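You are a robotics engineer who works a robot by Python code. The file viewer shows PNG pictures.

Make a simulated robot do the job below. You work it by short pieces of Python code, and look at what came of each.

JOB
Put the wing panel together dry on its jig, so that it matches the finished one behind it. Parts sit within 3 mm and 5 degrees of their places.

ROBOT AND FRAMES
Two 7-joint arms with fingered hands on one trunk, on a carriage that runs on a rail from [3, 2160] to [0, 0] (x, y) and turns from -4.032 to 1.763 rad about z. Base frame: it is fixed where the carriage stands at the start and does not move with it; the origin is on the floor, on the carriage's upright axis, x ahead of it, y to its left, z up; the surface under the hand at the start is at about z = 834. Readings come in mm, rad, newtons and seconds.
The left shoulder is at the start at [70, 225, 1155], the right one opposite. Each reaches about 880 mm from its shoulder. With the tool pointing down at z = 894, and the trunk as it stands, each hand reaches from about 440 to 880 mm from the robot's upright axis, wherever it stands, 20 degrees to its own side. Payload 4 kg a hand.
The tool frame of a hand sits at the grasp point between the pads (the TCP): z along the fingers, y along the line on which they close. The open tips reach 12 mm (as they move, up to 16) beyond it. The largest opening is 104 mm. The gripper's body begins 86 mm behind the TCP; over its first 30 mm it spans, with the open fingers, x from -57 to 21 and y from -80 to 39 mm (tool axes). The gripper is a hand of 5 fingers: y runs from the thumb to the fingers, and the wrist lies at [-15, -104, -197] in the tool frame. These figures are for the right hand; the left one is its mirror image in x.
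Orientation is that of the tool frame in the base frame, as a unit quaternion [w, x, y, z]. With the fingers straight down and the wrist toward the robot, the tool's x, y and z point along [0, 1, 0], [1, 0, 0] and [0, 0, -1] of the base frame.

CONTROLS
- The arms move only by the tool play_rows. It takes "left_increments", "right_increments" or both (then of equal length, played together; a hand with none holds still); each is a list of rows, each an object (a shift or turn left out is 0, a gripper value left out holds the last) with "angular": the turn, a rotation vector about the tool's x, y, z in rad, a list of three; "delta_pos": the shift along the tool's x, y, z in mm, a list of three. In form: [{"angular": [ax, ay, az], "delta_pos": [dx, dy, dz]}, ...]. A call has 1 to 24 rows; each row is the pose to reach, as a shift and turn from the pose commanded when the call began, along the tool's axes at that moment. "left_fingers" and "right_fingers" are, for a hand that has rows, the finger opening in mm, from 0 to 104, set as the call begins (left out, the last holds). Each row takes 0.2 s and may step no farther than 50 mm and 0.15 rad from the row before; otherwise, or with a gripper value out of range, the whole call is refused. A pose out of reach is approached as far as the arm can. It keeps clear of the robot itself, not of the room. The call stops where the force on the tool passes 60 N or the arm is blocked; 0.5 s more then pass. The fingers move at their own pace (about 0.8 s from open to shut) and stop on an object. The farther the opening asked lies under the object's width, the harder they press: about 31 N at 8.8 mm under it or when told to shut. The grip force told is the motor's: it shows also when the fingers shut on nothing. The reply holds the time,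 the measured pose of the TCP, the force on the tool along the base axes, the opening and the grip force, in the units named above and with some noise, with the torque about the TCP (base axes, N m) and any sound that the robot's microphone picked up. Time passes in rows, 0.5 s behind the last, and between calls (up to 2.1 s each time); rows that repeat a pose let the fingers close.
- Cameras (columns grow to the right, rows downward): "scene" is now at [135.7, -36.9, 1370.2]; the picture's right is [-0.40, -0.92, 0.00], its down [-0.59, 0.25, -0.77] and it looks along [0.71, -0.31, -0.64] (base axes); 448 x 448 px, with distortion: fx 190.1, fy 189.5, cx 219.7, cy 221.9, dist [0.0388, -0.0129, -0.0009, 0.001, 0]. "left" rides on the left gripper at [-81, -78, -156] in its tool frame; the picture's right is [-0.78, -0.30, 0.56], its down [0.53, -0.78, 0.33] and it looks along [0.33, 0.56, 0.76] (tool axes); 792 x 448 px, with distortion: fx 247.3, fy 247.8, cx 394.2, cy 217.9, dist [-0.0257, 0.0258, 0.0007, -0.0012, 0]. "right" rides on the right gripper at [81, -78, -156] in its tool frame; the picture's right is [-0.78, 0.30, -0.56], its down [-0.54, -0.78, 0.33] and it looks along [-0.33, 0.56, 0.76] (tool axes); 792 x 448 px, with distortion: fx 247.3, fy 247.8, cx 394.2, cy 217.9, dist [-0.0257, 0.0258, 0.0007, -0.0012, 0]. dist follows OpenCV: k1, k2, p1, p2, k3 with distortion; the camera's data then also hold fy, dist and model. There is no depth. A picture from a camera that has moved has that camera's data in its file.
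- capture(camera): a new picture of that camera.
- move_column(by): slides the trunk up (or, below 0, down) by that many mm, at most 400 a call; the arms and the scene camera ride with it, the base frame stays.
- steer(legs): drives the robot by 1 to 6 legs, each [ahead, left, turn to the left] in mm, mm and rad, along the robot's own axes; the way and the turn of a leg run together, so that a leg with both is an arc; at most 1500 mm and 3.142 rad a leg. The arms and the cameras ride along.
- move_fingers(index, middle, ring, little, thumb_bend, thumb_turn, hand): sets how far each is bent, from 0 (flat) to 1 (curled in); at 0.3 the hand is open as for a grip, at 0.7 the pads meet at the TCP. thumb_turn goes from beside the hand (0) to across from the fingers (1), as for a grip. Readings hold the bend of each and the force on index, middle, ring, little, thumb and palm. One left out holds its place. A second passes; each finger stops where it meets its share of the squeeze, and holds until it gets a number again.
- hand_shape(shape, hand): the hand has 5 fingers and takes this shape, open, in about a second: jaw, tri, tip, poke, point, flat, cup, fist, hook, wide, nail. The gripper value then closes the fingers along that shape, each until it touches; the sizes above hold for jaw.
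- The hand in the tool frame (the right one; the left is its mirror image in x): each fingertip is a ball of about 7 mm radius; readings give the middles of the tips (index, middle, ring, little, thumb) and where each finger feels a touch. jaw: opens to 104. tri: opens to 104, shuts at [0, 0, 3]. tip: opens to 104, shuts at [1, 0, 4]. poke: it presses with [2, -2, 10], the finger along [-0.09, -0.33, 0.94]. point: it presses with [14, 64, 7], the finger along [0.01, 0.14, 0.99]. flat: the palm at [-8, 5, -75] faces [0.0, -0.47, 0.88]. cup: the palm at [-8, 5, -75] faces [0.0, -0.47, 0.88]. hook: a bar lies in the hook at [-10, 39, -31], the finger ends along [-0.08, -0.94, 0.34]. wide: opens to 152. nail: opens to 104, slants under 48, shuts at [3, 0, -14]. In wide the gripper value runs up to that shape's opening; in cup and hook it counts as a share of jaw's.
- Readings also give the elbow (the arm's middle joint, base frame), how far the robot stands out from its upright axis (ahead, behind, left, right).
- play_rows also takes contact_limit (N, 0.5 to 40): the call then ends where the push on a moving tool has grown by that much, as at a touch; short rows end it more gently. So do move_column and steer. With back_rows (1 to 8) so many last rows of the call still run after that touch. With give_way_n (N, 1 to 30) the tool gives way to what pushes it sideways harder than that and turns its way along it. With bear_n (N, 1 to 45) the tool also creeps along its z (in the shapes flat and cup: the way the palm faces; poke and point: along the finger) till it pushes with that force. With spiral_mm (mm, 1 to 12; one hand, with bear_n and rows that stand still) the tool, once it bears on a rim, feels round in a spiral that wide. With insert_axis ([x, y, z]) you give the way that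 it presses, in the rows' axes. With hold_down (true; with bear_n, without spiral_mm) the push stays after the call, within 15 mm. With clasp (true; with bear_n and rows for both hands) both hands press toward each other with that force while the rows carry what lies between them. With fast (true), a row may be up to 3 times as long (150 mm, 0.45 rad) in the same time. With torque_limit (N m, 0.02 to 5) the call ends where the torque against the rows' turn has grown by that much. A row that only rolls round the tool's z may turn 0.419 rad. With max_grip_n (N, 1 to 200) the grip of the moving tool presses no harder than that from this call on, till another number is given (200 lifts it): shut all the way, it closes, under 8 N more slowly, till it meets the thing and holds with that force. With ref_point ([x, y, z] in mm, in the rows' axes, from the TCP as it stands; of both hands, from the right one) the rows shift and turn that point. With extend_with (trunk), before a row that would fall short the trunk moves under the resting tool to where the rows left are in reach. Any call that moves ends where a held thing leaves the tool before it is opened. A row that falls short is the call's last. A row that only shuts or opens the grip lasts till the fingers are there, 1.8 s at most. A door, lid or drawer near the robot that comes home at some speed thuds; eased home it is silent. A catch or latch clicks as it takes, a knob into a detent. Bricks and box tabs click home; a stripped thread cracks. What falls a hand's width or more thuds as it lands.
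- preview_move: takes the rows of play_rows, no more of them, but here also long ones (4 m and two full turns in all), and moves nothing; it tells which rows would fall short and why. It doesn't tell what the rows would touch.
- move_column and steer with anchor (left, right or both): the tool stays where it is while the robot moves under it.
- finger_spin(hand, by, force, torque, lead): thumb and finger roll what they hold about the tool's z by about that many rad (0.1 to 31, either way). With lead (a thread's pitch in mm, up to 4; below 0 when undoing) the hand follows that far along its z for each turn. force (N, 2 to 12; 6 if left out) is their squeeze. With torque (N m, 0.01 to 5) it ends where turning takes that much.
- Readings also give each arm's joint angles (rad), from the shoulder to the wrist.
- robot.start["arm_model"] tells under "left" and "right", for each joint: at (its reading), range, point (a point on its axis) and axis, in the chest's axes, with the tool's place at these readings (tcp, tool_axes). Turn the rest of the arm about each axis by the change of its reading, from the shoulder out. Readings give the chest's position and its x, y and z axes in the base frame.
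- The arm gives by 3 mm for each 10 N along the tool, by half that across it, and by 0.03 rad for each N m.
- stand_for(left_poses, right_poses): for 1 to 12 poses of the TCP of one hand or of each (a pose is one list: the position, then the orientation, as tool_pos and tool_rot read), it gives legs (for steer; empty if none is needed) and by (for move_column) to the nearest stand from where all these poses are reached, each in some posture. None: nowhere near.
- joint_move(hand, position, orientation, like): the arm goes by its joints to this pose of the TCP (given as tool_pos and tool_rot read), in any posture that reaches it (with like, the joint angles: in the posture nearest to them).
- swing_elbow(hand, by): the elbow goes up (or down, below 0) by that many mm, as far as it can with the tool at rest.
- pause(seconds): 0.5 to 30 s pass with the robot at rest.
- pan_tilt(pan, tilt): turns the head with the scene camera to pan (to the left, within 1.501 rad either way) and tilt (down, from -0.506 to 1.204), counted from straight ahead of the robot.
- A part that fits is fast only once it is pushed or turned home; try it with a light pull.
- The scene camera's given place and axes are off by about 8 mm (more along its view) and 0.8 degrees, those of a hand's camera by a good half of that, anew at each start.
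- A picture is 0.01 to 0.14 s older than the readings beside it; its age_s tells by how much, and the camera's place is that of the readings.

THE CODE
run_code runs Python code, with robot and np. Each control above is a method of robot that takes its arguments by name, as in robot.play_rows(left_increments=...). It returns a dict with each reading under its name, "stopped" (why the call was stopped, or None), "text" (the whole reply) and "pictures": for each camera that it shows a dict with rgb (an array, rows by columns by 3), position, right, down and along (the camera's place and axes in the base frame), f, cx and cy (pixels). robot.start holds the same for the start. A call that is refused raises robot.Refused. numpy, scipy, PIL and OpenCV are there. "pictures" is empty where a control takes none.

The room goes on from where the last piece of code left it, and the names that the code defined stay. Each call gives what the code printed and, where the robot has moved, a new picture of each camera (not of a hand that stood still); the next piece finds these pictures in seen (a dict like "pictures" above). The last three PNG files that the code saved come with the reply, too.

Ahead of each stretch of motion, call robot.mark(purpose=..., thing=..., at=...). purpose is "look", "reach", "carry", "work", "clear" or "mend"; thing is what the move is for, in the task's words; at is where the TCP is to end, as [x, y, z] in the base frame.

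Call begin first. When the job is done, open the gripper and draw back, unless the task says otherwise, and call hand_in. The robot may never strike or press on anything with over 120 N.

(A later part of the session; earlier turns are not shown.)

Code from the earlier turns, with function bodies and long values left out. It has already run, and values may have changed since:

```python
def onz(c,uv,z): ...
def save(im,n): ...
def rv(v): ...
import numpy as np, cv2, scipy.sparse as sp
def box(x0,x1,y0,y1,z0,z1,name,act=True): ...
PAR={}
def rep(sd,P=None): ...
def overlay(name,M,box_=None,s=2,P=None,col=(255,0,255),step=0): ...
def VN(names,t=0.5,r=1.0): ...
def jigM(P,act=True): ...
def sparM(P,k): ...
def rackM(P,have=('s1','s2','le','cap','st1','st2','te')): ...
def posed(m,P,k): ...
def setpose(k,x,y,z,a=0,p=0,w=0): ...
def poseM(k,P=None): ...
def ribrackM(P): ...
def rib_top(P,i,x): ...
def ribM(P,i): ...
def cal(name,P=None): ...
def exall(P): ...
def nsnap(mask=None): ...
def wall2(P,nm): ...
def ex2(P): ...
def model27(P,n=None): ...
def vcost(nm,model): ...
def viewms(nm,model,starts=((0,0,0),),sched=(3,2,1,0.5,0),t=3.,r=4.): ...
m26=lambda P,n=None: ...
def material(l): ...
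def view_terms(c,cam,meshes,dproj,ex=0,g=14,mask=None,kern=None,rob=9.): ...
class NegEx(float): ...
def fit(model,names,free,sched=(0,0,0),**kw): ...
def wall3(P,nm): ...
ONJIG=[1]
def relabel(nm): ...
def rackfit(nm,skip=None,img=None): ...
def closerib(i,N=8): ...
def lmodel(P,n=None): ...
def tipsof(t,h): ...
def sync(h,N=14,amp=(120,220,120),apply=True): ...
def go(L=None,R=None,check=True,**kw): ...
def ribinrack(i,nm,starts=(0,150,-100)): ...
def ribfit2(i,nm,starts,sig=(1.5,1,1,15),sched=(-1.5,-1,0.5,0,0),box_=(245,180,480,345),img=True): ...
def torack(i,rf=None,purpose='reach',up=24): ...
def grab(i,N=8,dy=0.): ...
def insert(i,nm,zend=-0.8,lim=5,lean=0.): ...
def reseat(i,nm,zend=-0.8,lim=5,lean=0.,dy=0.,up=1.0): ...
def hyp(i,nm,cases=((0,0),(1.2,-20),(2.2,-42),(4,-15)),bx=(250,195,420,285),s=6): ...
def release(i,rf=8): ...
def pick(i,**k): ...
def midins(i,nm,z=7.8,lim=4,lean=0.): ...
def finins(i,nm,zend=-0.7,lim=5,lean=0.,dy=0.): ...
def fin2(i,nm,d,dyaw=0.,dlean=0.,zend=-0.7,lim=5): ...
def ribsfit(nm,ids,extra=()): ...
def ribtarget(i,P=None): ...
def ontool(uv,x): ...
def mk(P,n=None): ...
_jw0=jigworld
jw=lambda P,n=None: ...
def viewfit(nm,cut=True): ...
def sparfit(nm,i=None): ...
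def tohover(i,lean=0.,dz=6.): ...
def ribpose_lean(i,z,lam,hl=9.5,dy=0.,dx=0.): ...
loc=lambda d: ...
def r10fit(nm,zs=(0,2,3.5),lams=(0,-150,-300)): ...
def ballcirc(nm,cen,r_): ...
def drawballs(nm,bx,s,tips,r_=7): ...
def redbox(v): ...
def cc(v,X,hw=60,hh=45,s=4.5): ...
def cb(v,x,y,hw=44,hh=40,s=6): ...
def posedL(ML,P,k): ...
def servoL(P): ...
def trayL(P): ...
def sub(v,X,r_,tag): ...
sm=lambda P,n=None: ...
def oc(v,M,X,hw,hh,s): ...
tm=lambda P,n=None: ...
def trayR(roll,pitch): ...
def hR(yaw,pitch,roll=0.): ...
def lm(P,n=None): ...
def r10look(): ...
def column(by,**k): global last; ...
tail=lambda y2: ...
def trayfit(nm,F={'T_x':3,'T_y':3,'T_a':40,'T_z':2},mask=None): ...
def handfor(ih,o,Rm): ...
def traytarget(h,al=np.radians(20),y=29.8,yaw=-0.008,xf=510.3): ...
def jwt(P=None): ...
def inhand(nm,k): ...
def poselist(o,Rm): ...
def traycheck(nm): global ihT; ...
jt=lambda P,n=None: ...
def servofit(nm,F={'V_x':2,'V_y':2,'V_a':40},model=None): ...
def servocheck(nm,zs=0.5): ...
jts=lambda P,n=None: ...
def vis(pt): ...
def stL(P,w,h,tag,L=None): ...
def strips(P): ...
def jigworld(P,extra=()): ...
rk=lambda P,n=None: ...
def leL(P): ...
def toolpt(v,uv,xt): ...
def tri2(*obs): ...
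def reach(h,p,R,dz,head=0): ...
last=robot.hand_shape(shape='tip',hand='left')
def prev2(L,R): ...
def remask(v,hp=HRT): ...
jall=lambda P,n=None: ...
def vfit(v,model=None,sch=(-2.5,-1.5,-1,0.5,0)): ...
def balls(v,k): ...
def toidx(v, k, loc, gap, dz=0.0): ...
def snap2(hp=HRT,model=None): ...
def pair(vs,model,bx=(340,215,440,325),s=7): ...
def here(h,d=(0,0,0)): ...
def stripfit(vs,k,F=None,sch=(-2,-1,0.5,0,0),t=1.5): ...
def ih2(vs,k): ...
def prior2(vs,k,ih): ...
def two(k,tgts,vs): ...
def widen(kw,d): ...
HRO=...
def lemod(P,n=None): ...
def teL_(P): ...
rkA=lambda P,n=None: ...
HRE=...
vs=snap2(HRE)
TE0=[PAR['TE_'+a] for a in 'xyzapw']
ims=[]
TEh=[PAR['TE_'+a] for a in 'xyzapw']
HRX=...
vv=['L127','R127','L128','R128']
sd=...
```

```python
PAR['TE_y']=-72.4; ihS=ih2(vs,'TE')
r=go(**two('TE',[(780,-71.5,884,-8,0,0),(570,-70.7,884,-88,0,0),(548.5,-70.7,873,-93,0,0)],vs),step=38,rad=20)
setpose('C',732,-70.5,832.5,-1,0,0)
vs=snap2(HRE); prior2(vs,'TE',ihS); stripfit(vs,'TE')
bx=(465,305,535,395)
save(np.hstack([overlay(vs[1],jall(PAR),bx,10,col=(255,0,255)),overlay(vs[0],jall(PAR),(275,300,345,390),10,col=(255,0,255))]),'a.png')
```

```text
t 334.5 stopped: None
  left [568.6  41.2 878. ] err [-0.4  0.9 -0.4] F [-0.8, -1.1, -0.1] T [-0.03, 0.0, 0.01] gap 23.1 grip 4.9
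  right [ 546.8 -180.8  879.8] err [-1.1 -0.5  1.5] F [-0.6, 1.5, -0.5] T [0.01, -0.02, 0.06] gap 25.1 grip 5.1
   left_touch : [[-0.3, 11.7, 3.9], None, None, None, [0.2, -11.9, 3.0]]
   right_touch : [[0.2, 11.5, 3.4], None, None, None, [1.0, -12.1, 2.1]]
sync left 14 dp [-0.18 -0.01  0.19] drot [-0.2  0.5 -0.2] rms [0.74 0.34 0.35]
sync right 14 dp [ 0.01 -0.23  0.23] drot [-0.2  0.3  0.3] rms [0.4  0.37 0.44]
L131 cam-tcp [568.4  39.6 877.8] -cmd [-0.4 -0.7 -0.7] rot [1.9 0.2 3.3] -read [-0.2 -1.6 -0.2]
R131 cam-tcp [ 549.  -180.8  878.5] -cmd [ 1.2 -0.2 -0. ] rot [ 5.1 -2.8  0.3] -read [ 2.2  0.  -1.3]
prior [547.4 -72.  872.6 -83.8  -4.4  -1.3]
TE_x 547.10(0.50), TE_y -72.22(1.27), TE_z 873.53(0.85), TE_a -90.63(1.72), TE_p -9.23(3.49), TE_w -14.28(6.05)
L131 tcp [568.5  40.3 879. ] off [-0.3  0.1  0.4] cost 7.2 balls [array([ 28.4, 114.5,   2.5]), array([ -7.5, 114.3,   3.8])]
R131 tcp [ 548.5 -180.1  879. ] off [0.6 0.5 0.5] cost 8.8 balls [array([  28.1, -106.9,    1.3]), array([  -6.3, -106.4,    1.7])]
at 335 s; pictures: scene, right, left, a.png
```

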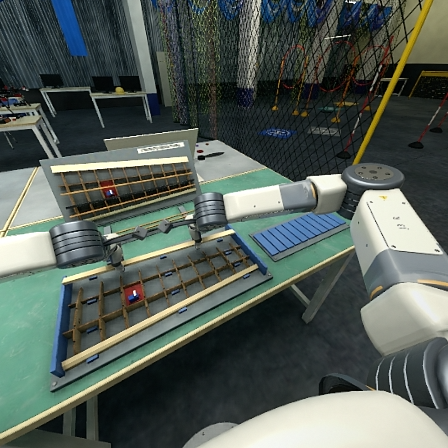

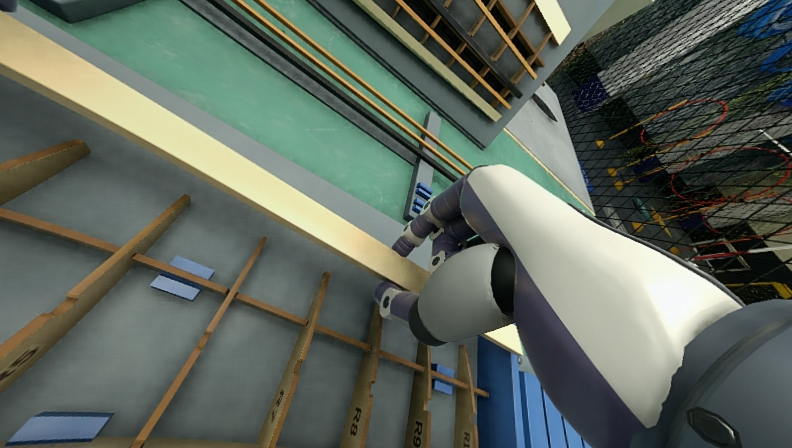

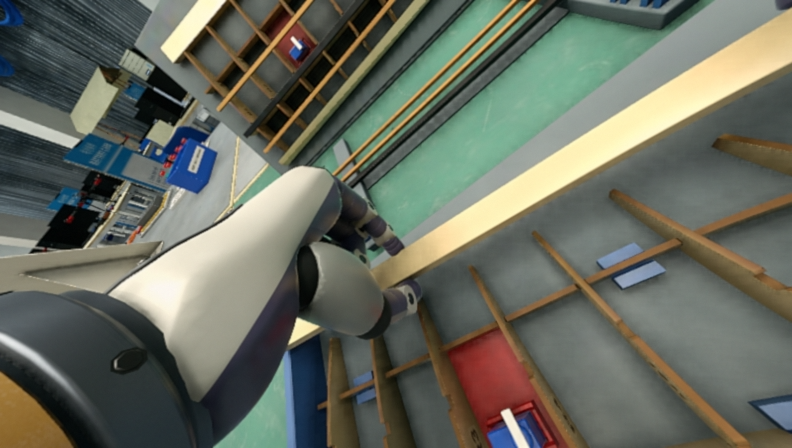

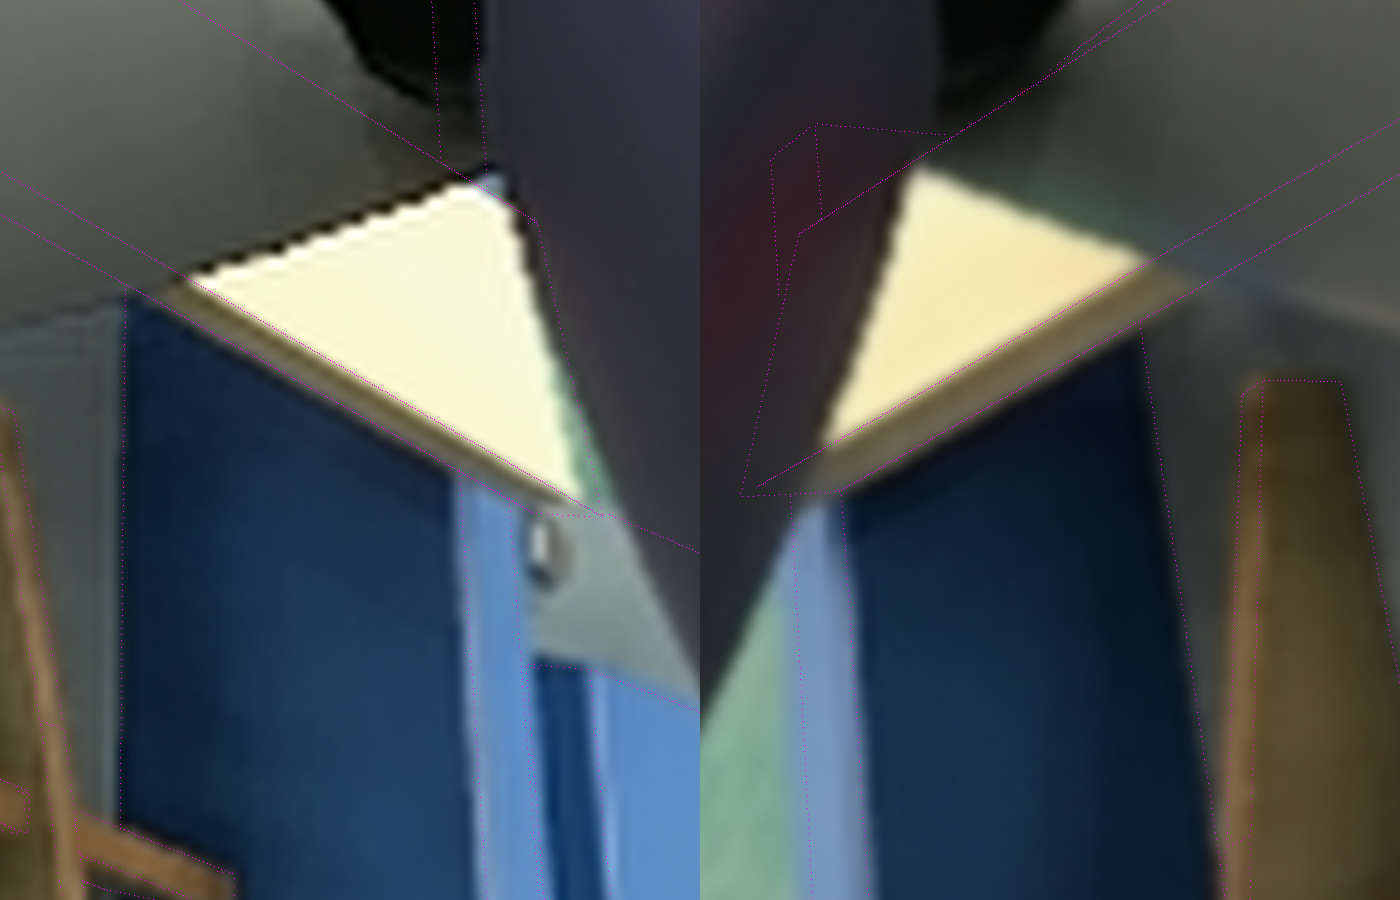

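```python
PAR['TE_y']=-69.3; PAR['TE_w']=-8; ihS=ih2(vs,'TE')
kw=two('TE',[(548.6,-70.7,872.5,-93,0,0),(548.7,-70.7,844.5,-93,0,0)],vs)
r=go(**widen(kw,-0.2),step=6,rad=1,contact_limit=3.5)
vs=snap2(HRE); prior2(vs,'TE',ihS)
stripfit(vs,'TE',{'TE_x':1.5,'TE_y':.3,'TE_z':.7,'TE_a':6,'TE_p':4,'TE_w':25})
save(np.vstack([overlay(vs[0],jall(PAR),(260,0,792,380),2,col=(255,0,255)),overlay(vs[1],jall(PAR),(0,0,532,380),2,col=(255,0,255))]),'a.png')
```

```text
t 336.4 stopped: None
  left [570.3  40.6 850.6] err [-0.4  2.1  0.1] F [-0.7, -1.0, -0.7] T [-0.03, 0.01, 0.02] gap 23.3 grip 4.4
  right [ 549.5 -182.2  848.1] err [ 0.3 -0.4 -0.3] F [-0.2, 0.8, -0.5] T [0.02, 0.01, 0.01] gap 24.8 grip 5.2
   left_touch : [[0.0, 11.9, 3.3], None, None, None, [-0.1, -11.6, 3.3]]
   right_touch : [[-0.1, 12.0, 3.4], None, None, None, [-0.3, -11.6, 1.5]]
sync left 14 dp [-0.09  0.01  0.01] drot [0.2 0.2 0.3] rms [0.66 0.36 0.31]
sync right 14 dp [-0.19  0.03 -0.24] drot [ 0.3 -0.6  0.4] rms [0.38 0.4  0.69]
L132 cam-tcp [571.2  38.4 849.9] -cmd [ 0.5 -0.2 -0.6] rot [ 1.7 -1.9 -2.4] -read [ 0.9 -2.2 -0.7]
R132 cam-tcp [ 551.5 -181.5  847. ] -cmd [ 2.4  0.3 -1.1] rot [-1.4  1.8 -5.4] -read [ 2.   0.7 -1.1]
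prior [549.9 -71.  843.1 -89.3   3.9   2. ]
TE_x 550.28(0.25), TE_y -71.00(0.30), TE_z 842.78(0.48), TE_a -95.37(1.19), TE_p 0.59(2.27), TE_w -13.84(3.94)
L132 tcp [571.2  38.2 850.7] off [ 0.6 -0.4  0.2] cost 7.5 balls [array([ 27.8, 111.1,   3.7]), array([ -8.2, 111.1,   5.2])]
R132 tcp [ 550.4 -181.4  847.9] off [ 1.4  0.4 -0.3] cost 8.5 balls [array([  27.6, -109.6,    1.8]), array([  -7. , -109.6,    2.8])]
at 336 s; pictures: scene, right, left, a.png
```

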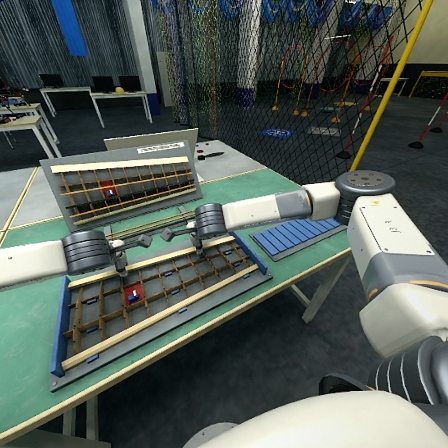

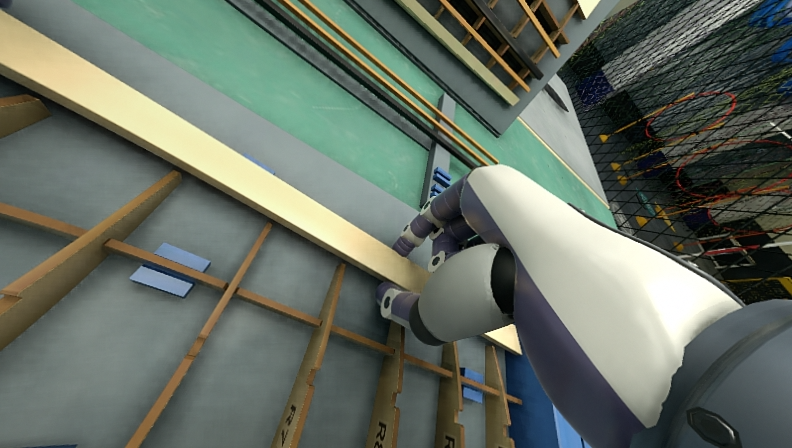

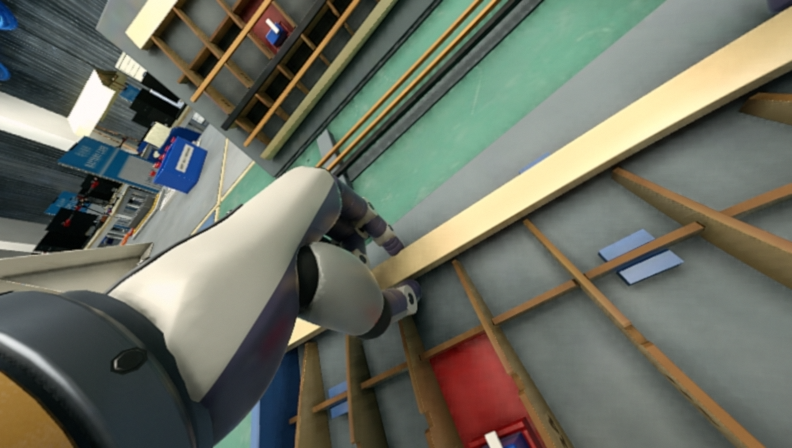

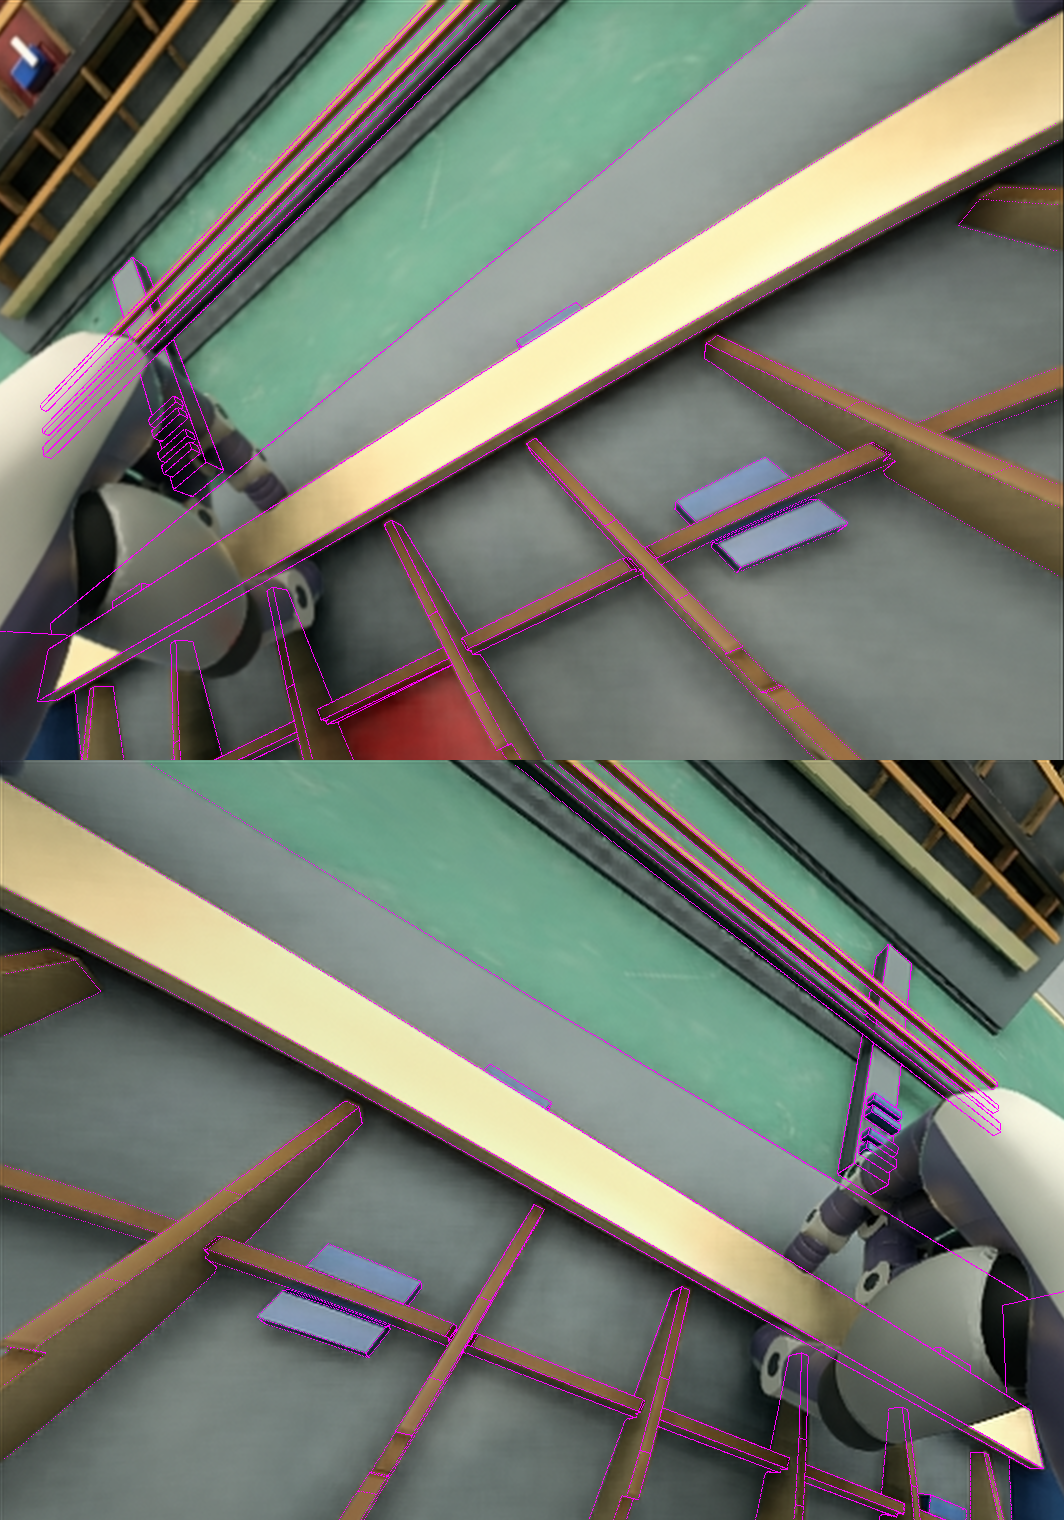

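```python
ihS=ih2(vs,'TE')
kw=two('TE',[(548.5,-70.8,841.6,-93,-5,-10)],vs)
r=go(**kw,n=3,contact_limit=3)
vs=snap2(HRE); prior2(vs,'TE',ihS)
stripfit(vs,'TE',{'TE_x':1.5,'TE_y':.3,'TE_z':.7,'TE_a':6,'TE_p':4,'TE_w':25})
save(np.hstack([overlay(vs[0],jall(PAR),(440,140,660,310),3,col=(255,0,255)),overlay(vs[1],jall(PAR),(140,140,360,310),3,col=(255,0,255))]),'a.png')
```

```text
t 337.4 stopped: None
  left [567.6  38.5 848.9] err [-1.  -0.3  0.3] F [-0.2, -1.0, 0.4] T [0.01, -0.03, 0.02] gap 23.3 grip 5.1
  right [ 547.7 -180.8  847.2] err [ 0.1  0.8 -0.3] F [-0.3, -0.5, 0.0] T [0.0, -0.01, 0.0] gap 24.9 grip 4.3
   left_touch : [[0.0, 12.3, 3.7], None, None, None, [0.3, -12.4, 3.4]]
   right_touch : [[-0.9, 11.6, 3.5], None, None, None, [0.1, -10.8, 1.8]]
sync left 14 dp [-0.06  0.   -0.04] drot [-0.3  0.6 -0.1] rms [0.69 0.34 0.33]
sync right 14 dp [ 0.07  0.01 -0.04] drot [-0.4 -0.3 -0.5] rms [0.38 0.37 0.72]
L133 cam-tcp [568.1  37.9 849.6] -cmd [-0.5 -1.   1. ] rot [ 0.4 -4.2  3.4] -read [ 0.5 -0.6  0.7]
R133 cam-tcp [ 550.4 -180.8  845.7] -cmd [ 2.7  0.8 -1.8] rot [-2.4 -0.1  1. ] -read [ 2.7  0.  -1.5]
prior [548.6 -71.  841.2 -81.8   5.5 -10.5]
TE_x 550.18(0.24), TE_y -71.02(0.30), TE_z 839.22(0.47), TE_a -90.75(1.30), TE_p -1.16(2.14), TE_w 11.26(4.87)
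L133 tcp [568.9  38.  849.4] off [ 0.3 -0.8  0.8] cost 11.0 balls [array([ 25.9, 110.8,   6.8]), array([-10.1, 110.6,   7.5])]
R133 tcp [ 549.5 -181.2  846.4] off [ 1.8  0.4 -1.1] cost 13.3 balls [array([  26.1, -109.5,    4.3]), array([  -8.5, -109.4,    4.6])]
at 337 s; pictures: scene, a.png
```

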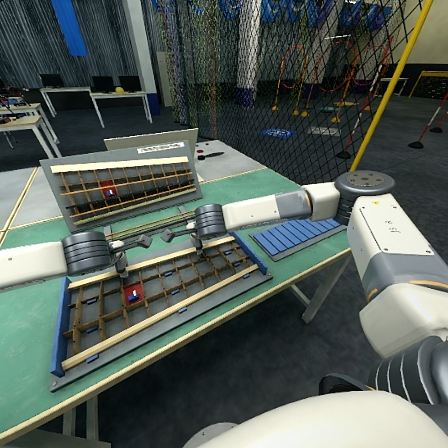

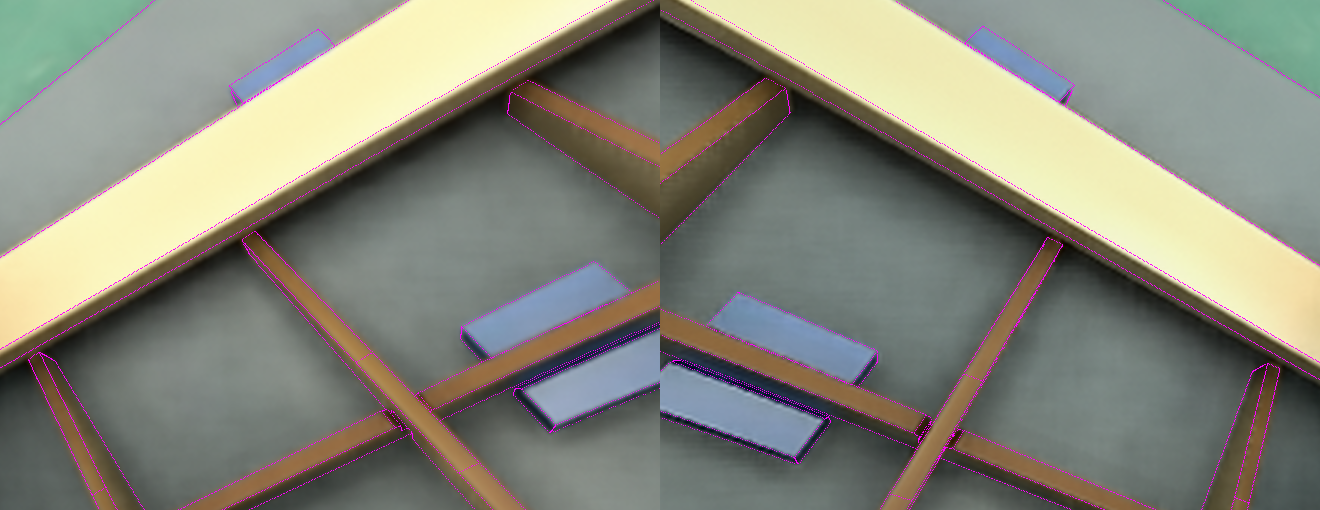

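```python
for v in vs:
    for k_ in VN([v]): PAR[k_]=0.
setpose('TE',548.3,-71,841.7,-92.5,-2,-12)
stripfit(vs,'TE',{'TE_x':1.5,'TE_y':.3,'TE_z':.5,'TE_a':6,'TE_p':3,'TE_w':15},sch=(1,0.5,0,0,0))
save(np.hstack([overlay(vs[0],jall(PAR),(440,140,660,310),3,col=(255,0,255)),overlay(vs[1],jall(PAR),(140,140,360,310),3,col=(255,0,255))]),'a.png')
```

```text
TE_x 548.28(0.21), TE_y -71.03(0.30), TE_z 842.02(0.40), TE_a -90.01(1.08), TE_p -0.93(2.18), TE_w -10.11(3.22)
L133 tcp [568.9  38.  849.4] off [ 0.3 -0.8  0.8] cost 7.4 balls [array([ 28. , 111. ,   3.4]), array([ -7.9, 110.8,   4.9])]
R133 tcp [ 549.5 -181.2  846.5] off [ 1.8  0.4 -1.1] cost 8.6 balls [array([  28. , -109.3,    1. ]), array([  -6.6, -109.3,    2. ])]
at 337 s; pictures: a.png
```

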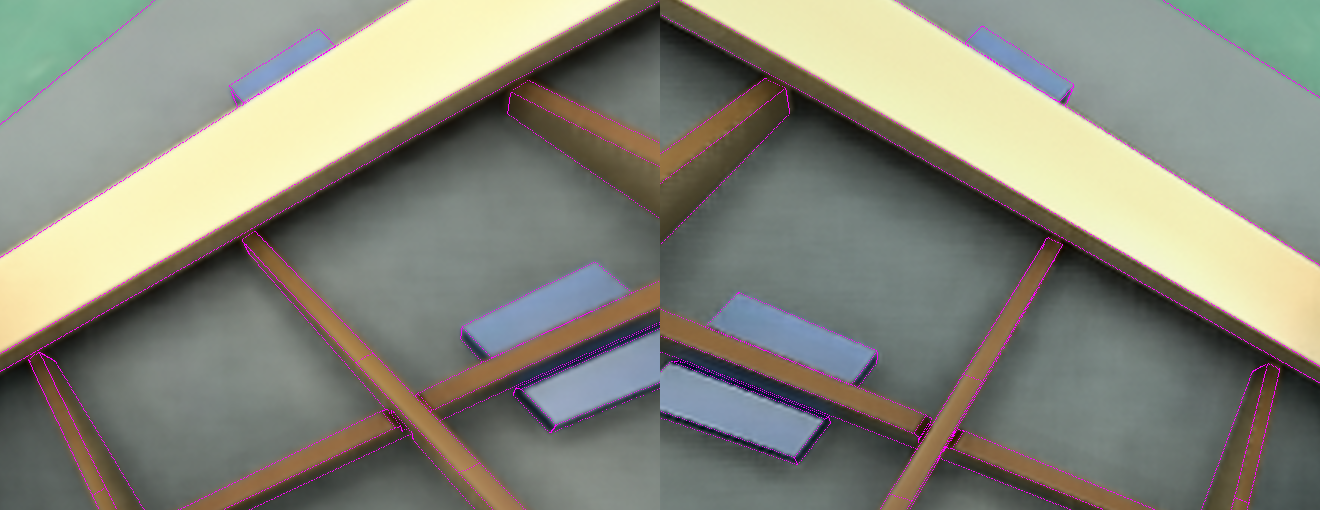

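```python
robot.mark(purpose='clear',thing='trailing edge',at=[552,-181,875])
r=go(L=[here('left',(0,0,0.3))],R=[here('right',(0,0,0.8))],lf=32,rf=32,n=3)
r=go(L=[here('left',(0,0,15)),here('left',(6,0,32))],R=[here('right',(0,0,15)),here('right',(6,0,32))],step=15,rad=8)
vs=snap2(HRX); setpose('TE',548.1,-71,832.65,-92,0,0)
stripfit(vs,'TE',{'TE_x':1.5,'TE_y':1,'TE_z':2,'TE_a':6,'TE_p':6,'TE_w':60},sch=(1,0.5,0,0,0))
save(np.vstack([overlay(vs[0],jall(PAR),(260,0,792,380),2,col=(255,0,255)),overlay(vs[1],jall(PAR),(0,0,532,380),2,col=(255,0,255))]),'a.png')
```

```text
t 339.1 stopped: None
  left [569.6  38.  849.1] err [ 1.  -0.8  0.2] F [-1.1, -0.5, 0.3] T [0.03, 0.0, -0.01] gap 32.2 grip 0.0
  right [ 548.4 -180.8  847.6] err [ 0.8  0.8 -0.7] F [-0.1, -0.2, -0.3] T [0.02, 0.02, -0.01] gap 33.9 grip 0.1
sync left 14 dp [-0.39  0.16  0.19] drot [ 0.9  1.5 -0.8] rms [0.59 0.44 0.6 ]
sync right 14 dp [0.16 0.16 0.11] drot [ 0.3  0.6 -0.2] rms [0.57 0.56 0.46]
t 340.2 stopped: None
  left [573.9  40.9 880.6] err [-0.3  1.9 -0.5] F [-0.3, 0.4, -0.6] T [0.0, 0.01, -0.01] gap 32.2 grip 0.1
  right [ 554.1 -181.7  880.5] err [ 0.3 -0.3  0.1] F [-0.7, 0.0, 0.2] T [-0.01, 0.01, 0.0] gap 33.9 grip 0.1
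sync left 14 dp [-0.11 -0.   -0.02] drot [ 0.3 -0.3  0.3] rms [0.59 0.41 0.6 ]
sync right 14 dp [ 0.02  0.13 -0.12] drot [-0.1  1.   0.2] rms [0.43 0.49 0.37]
L134 cam-tcp [574.3  39.2 882. ] -cmd [0.3 0.2 0.9] rot [-1.4 -3.5  3. ] -read [ 0.4 -1.7  1.4]
R134 cam-tcp [ 554.1 -180.7  879.1] -cmd [ 0.2  0.6 -1.2] rot [-1.9 -2.1  0.5] -read [-0.   1.  -1.4]
TE_x 548.63(0.28), TE_y -69.84(0.86), TE_z 833.06(0.82), TE_a -93.43(1.08), TE_p 3.21(2.92), TE_w 5.42(6.40)
L134 tcp [574.5  38.6 881.4] off [ 0.5 -0.4  0.4] cost 7.5 balls [array([ 38.8, 110.9,  45.1]), array([ -7.8, 110.1,  43.4])]
R134 tcp [ 554.2 -181.1  880. ] off [ 0.4  0.2 -0.3] cost 8.7 balls [array([  39.1, -109.5,   44. ]), array([  -7.1, -111.8,   44.5])]
at 340 s; pictures: scene, right, left, a.png
```

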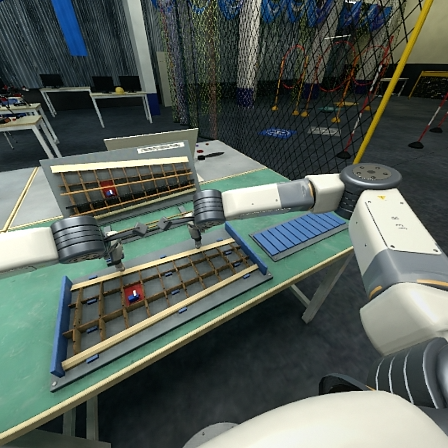

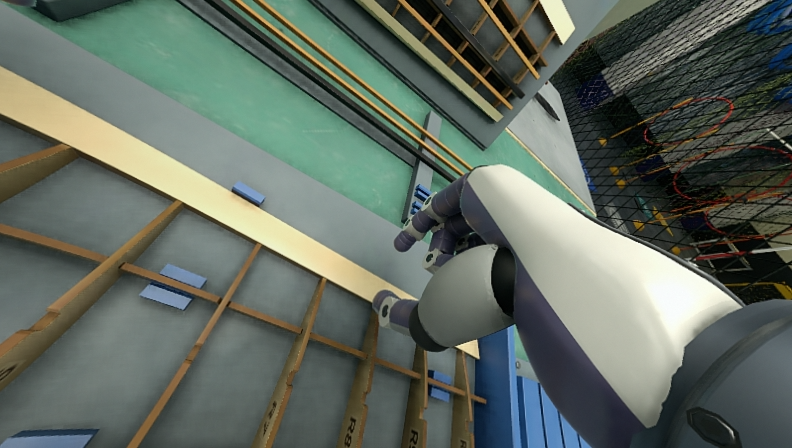

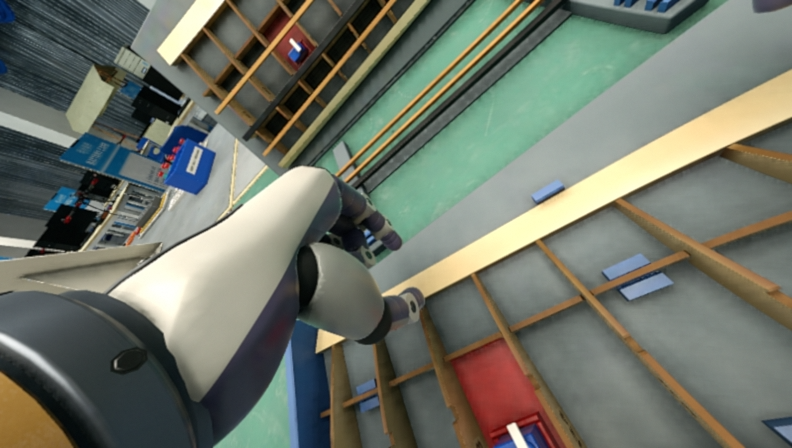

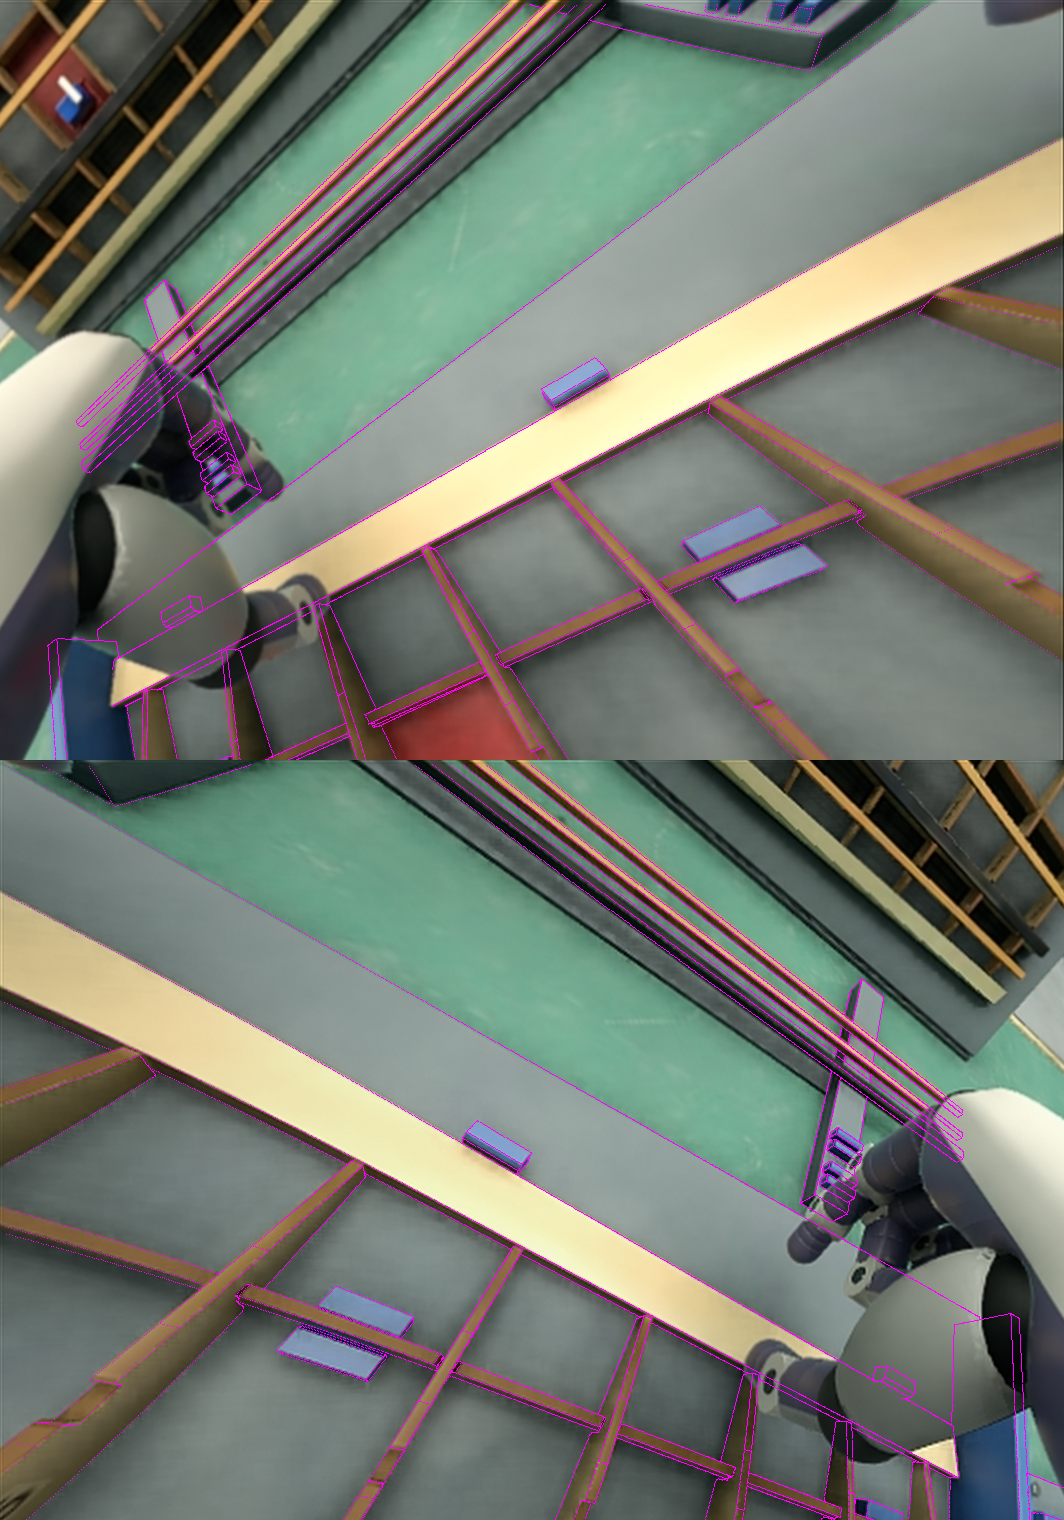

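```python
setpose('TE',548.4,-70.3,832.65,-93,0,0)
for v,uv in (('L129',(700,292)),('L129',(700,363)),('R129',(100,289)),('R129',(100,352))): print(v,[np.round(np.ravel(onz(cal(v),uv,z)),1) for z in (819.2,826)])
PAR.update(cb0=716.,cb1=744.,cbz=824.)
def cbar(P): return [box(P['cb0'],P['cb1'],P['ry']-P['rs']+P['rw']/2,P['ry']+P['rs']-P['rw']/2,P['zt'],P['cbz'],'cbar').tf(rv([0,0,P['ryaw']*1e-3]),None,(720,-72,0))]
def jigworld(P,extra=()): return _jw0(P,extra)+ribrackM(P)+strips(P)+cbar(P)
def thin(P): return posed(stL(P,P['capw'],P['caph'],'cap',P['CL']),P,'C')+posed(stL(P,P['stw'],P['sth'],'st1',P['N1L']),P,'N1')+posed(stL(P,P['stw'],P['sth'],'st2',P['N2L']),P,'N2')
rkB=lambda P,n=None: rackM(P,[])+thin(P)+cbar(P)
PAR.update(CL=248.9,N1L=248.9,N2L=248.9)
vv=['L127','R127','L129','R129','L134','R134']
sd=fit(rkB,vv,{'cb0':5,'cb1':5,'cbz':3,'C_x':2,'C_y':1,'C_a':5},sched=(-4,-3,-2,-1,0.5,0),neff=300,verbose=False,g=20); rep(sd)
sd=fit(rkB,vv,{'cb0':5,'cb1':5,'cbz':3,'C_x':2,'C_y':1,'C_a':5,'N1_x':1,'N1_a':3,'N2_x':1,'N2_a':3,'capw':.5,'caph':.5},sched=(0.5,0,0),neff=300,verbose=False,g=20); rep(sd)
save(np.vstack([overlay('L129',rkB(PAR),(260,270,660,448),3),overlay('R129',rkB(PAR),(130,270,530,448),3)]),'a.png'); save(overlay('R134',rkB(PAR),(300,60,480,220),6),'b.png')
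```

```text
L129 [array([740.2, -84.7, 819.2]), array([740.1, -82.7, 826. ])]
L129 [array([719.1, -66. , 819.2]), array([719.8, -64.8, 826. ])]
R129 [array([744.1, -58.8, 819.2]), array([743.9, -60.7, 826. ])]
R129 [array([725.3, -75.1, 819.2]), array([725.9, -76.3, 826. ])]
cb0 721.17(0.04), cb1 740.58(0.06), cbz 821.59(0.10), C_x 730.23(0.02), C_y -70.57(0.95), C_a -9.91(0.28)
cb0 721.24(0.05), cb1 740.60(0.05), cbz 821.68(0.11), C_x 730.18(0.03), C_y -70.64(0.94), C_a -9.94(0.30), N1_x 752.20(0.01), N1_a -1.62(0.20), N2_x 776.28(0.01), N2_a -1.71(0.22), capw 7.81(0.05), caph 5.75(0.11)
at 340 s; pictures: a.png, b.png
```

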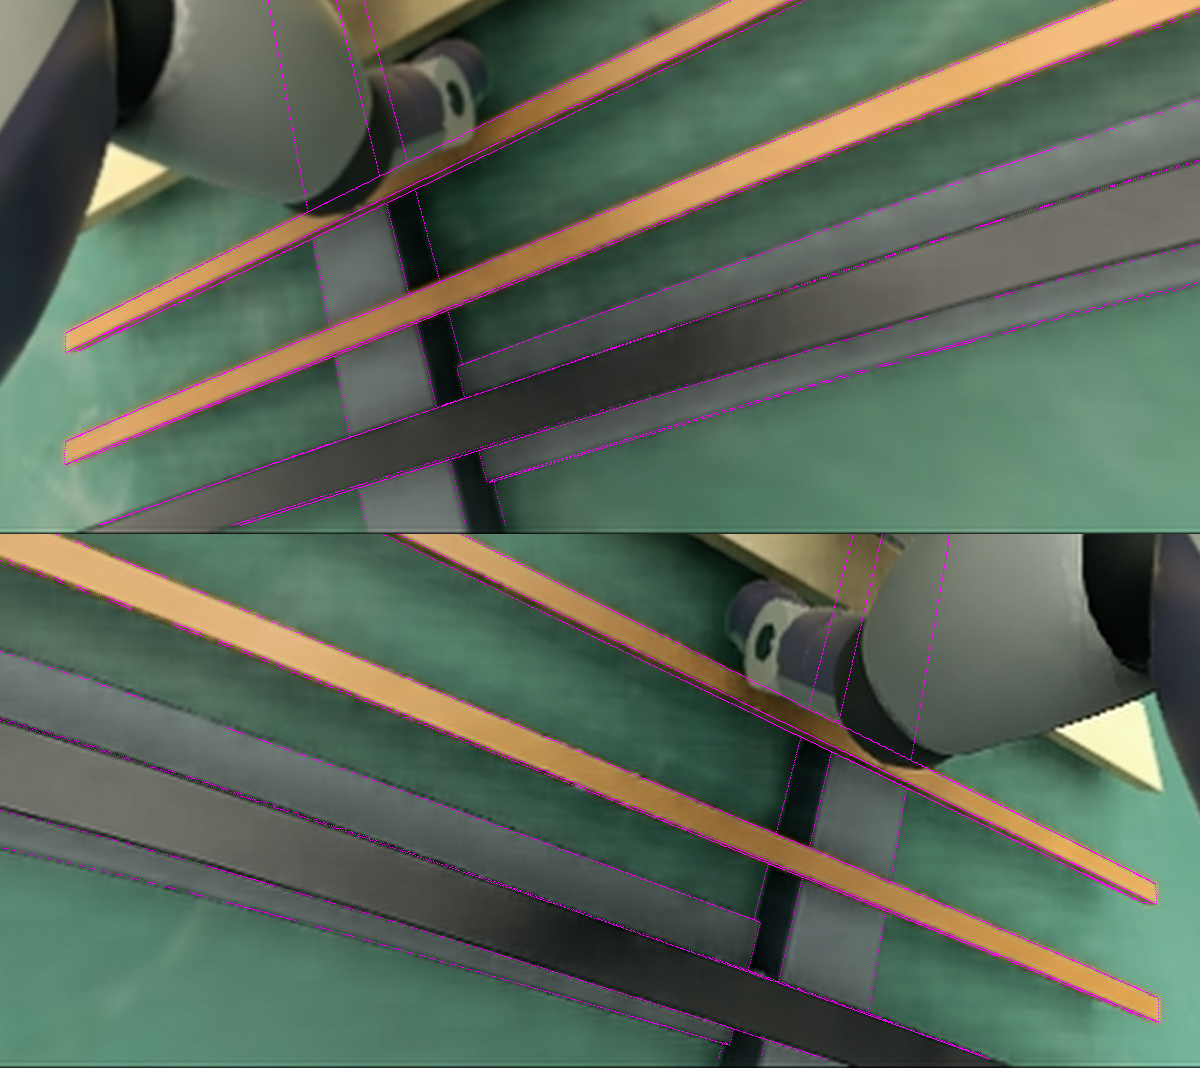

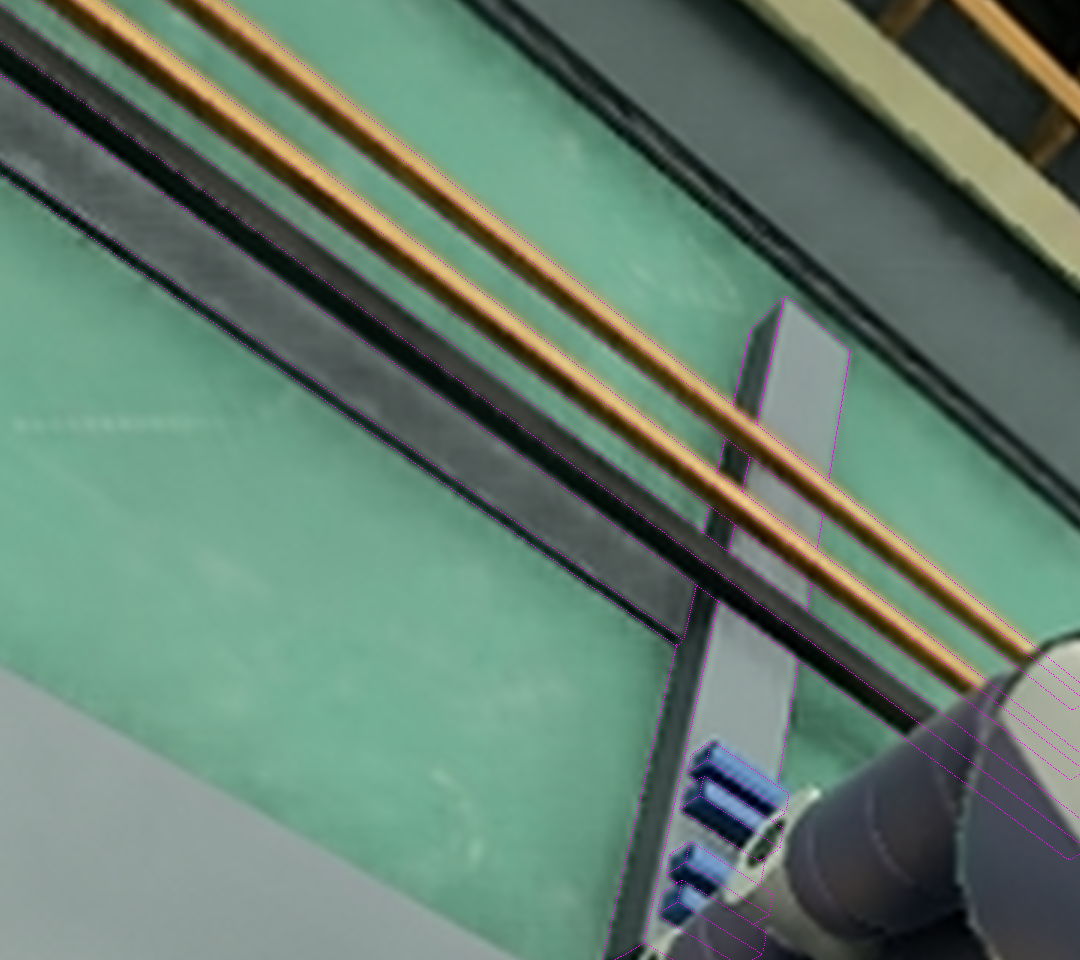

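```python
PAR.update(stw=4.8,sth=4.7)
remask('R118',HRO); vfit('R118')
core=lambda P,n=None: jigM(P)+posed(sparM(P,1),P,'S1')+posed(sparM(P,2),P,'S2')+sum([posed(ribM(P,i),P,'B%d'%i) for i in ONJIG],[])+posed(leL(P),P,'LE')+posed(teL_(P),P,'TE')+posedL(trayL(P),P,'T')+sm(P)
F={}
for j in range(1,11): F.update({'B%d_x'%j:.7,'B%d_y'%j:.7,'B%d_a'%j:10,'B%d_p'%j:60})
vv=['L134','R134']
sd=fit(core,vv,F,sched=(0.5,0,0),neff=400,verbose=False,g=20)
for j in range(1,11): print(j,[round(PAR['B%d_%s'%(j,a)],1) for a in 'xyap'],[round(sd['B%d_%s'%(j,a)],1) for a in 'xyap'])
def notch(i,u,d):
    s=(5.5-i)*50;k_=1+PAR['ks']*1e-3*s; x=PAR[u]*k_ if u!='dm' else PAR['dm']; p,R=poseM('B%d'%i); return p+R@[x,0,float(rib_top(PAR,i,x))-PAR[d]]
NL={}
for k_,u,d in (('N1','u1','n1d'),('C','dm','ncd'),('N2','u2','n2d')):
    pts=np.array([notch(i,u,d) for i in range(1,11)]); s=pts[:,1]+70.7
    ax=np.polyfit(s,pts[:,0],1); az=np.polyfit(s,pts[:,2],1); NL[k_]=(ax[1],-70.7,az[1],-ax[0]*1e3,az[0]*1e3,0)
    print(k_,np.round(NL[k_],1),'res',(pts[:,0]-np.polyval(ax,s)).round(1))
```

```text
R118 corr [ 1.3  1.3  0.3  0.5 -0.1 -1.5] cost 8.3 tcp [ 418.1 -198.9  993.6] off [ 0.7 -0.1  0.3]
1 [441.5, 154.6, -6.8, -34.7] [np.float64(0.6), np.float64(0.6), np.float64(7.4), np.float64(30.2)]
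2 [441.6, 104.5, -8.6, -32.4] [np.float64(0.6), np.float64(0.5), np.float64(6.7), np.float64(26.3)]
3 [441.3, 54.9, -6.0, -24.4] [np.float64(0.6), np.float64(0.6), np.float64(7.6), np.float64(32.3)]
4 [441.4, 4.2, -3.1, -8.9] [np.float64(0.5), np.float64(0.4), np.float64(4.0), np.float64(13.8)]
5 [441.4, -45.5, -5.7, -8.8] [np.float64(0.2), np.float64(0.2), np.float64(2.4), np.float64(7.4)]
6 [441.1, -95.4, -6.6, -5.3] [np.float64(0.3), np.float64(0.4), np.float64(3.2), np.float64(13.3)]
7 [441.3, -144.9, -10.3, 9.0] [np.float64(0.3), np.float64(0.5), np.float64(4.6), np.float64(18.3)]
8 [441.0, -194.6, -7.4, 35.1] [np.float64(0.6), np.float64(0.5), np.float64(8.2), np.float64(33.4)]
9 [441.2, -245.0, -7.0, 14.4] [np.float64(0.4), np.float64(0.5), np.float64(7.0), np.float64(25.6)]
10 [441.0, -294.3, -3.5, 22.6] [np.float64(0.5), np.float64(0.5), np.float64(7.4), np.float64(31.5)]
N1 [414.  -70.7 852.   22.7  20.3   0. ] res [-0.   0.1 -0.1  0.1  0.  -0.1  0.1 -0.2  0.1 -0. ]
C [441.4 -70.7 854.5  -1.2  23.1   0. ] res [-0.   0.1 -0.2  0.1  0.  -0.1  0.1 -0.1  0.1 -0. ]
N2 [481.7 -70.7 852.5 -36.5  20.6   0. ] res [-0.   0.1 -0.2  0.1  0.1 -0.1  0.1 -0.1  0.1 -0.1]
at 340 s; pictures: none, as the robot has not moved
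```

```python
robot.mark(purpose='reach',thing='rear stringer',at=[778,-261,838])
R3=hR(0,3)
prev2([((640,70,890),R3),((777,119,862),R3),((777,119,836),R3),((760,119,885),R3),((489,119,885),R3),((489,119,858),R3)],[((630,-215,890),R3),((777,-261,862),R3),((777,-261,836),R3),((760,-261,885),R3),((475,-261,885),R3),((475,-261,852),R3)])
r=go(L=[((660,80,890),R3),((777,120,860),R3)],R=[((650,-222,890),R3),((777,-261,860),R3)],lf=10,rf=10,step=40,rad=40)
HRN=[(372,296),(374,278),(388,273),(412,277),(418,268),(414,256),(402,261),(387,253),(392,232),(412,205),(440,182),(470,160),(520,160),(792,290),(792,448),(575,448),(540,398),(520,350),(511,324),(490,329),(460,337),(425,339),(405,322),(385,314)]
vs=snap2(HRN); stripfit(vs,'N2',{'N2_x':.3,'N2_y':.5,'N2_a':1})
print(last['left_fingertips'][0],last['left_fingertips'][4],last['right_fingertips'][0],last['right_fingertips'][4])
pair(vs,jall,(280,170,510,390),3)
```

```text
every row is in reach
t 342.4 stopped: None
  left [777.5 120.  859.4] err [ 0.5  0.  -0.6] F [-0.5, 0.1, 0.6] T [0.01, 0.03, 0.04] gap 10.0 grip 0.1
  right [ 776.6 -261.1  860.4] err [-0.4 -0.1  0.4] F [-0.2, 0.0, 0.2] T [-0.03, -0.04, 0.0] gap 10.6 grip 0.0
sync left 14 dp [ 0.6   0.12 -0.29] drot [-1.4  0.8 -0.2] rms [0.52 0.58 0.43]
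sync right 14 dp [-0.02 -0.11 -0.32] drot [0.4 0.7 1. ] rms [0.42 0.44 0.4 ]
L135 cam-tcp [779.4 119.4 858.7] -cmd [ 1.8 -0.7 -1. ] rot [ 0.4 -2.1  0.9] -read [ 1.9 -0.6 -0.7]
R135 cam-tcp [ 777.3 -262.9  858.5] -cmd [ 0.3 -1.8 -1.1] rot [-2.7 -2.5  0.2] -read [ 0.7 -1.8 -1.9]
N2_x 776.27(0.03), N2_y -70.71(0.50), N2_a -1.56(0.32)
L135 tcp [778.4 119.  860.1] off [ 0.8 -1.1  0.4] cost 6.0 balls [array([ 13.7, 189. ,  24.3]), array([-11.1, 190.2,  23.9])]
R135 tcp [ 778.1 -261.7  859.7] off [ 1.1 -0.6  0. ] cost 8.5 balls [array([  14.9, -190.4,   23.7]), array([ -10.6, -191. ,   23.9])]
[-0.7, 11.7, 3.9] [0.5, -13.1, 3.0] [0.6, 12.6, 4.2] [0.1, -12.9, 2.6]
at 342 s; pictures: scene, right, left, a.png
```

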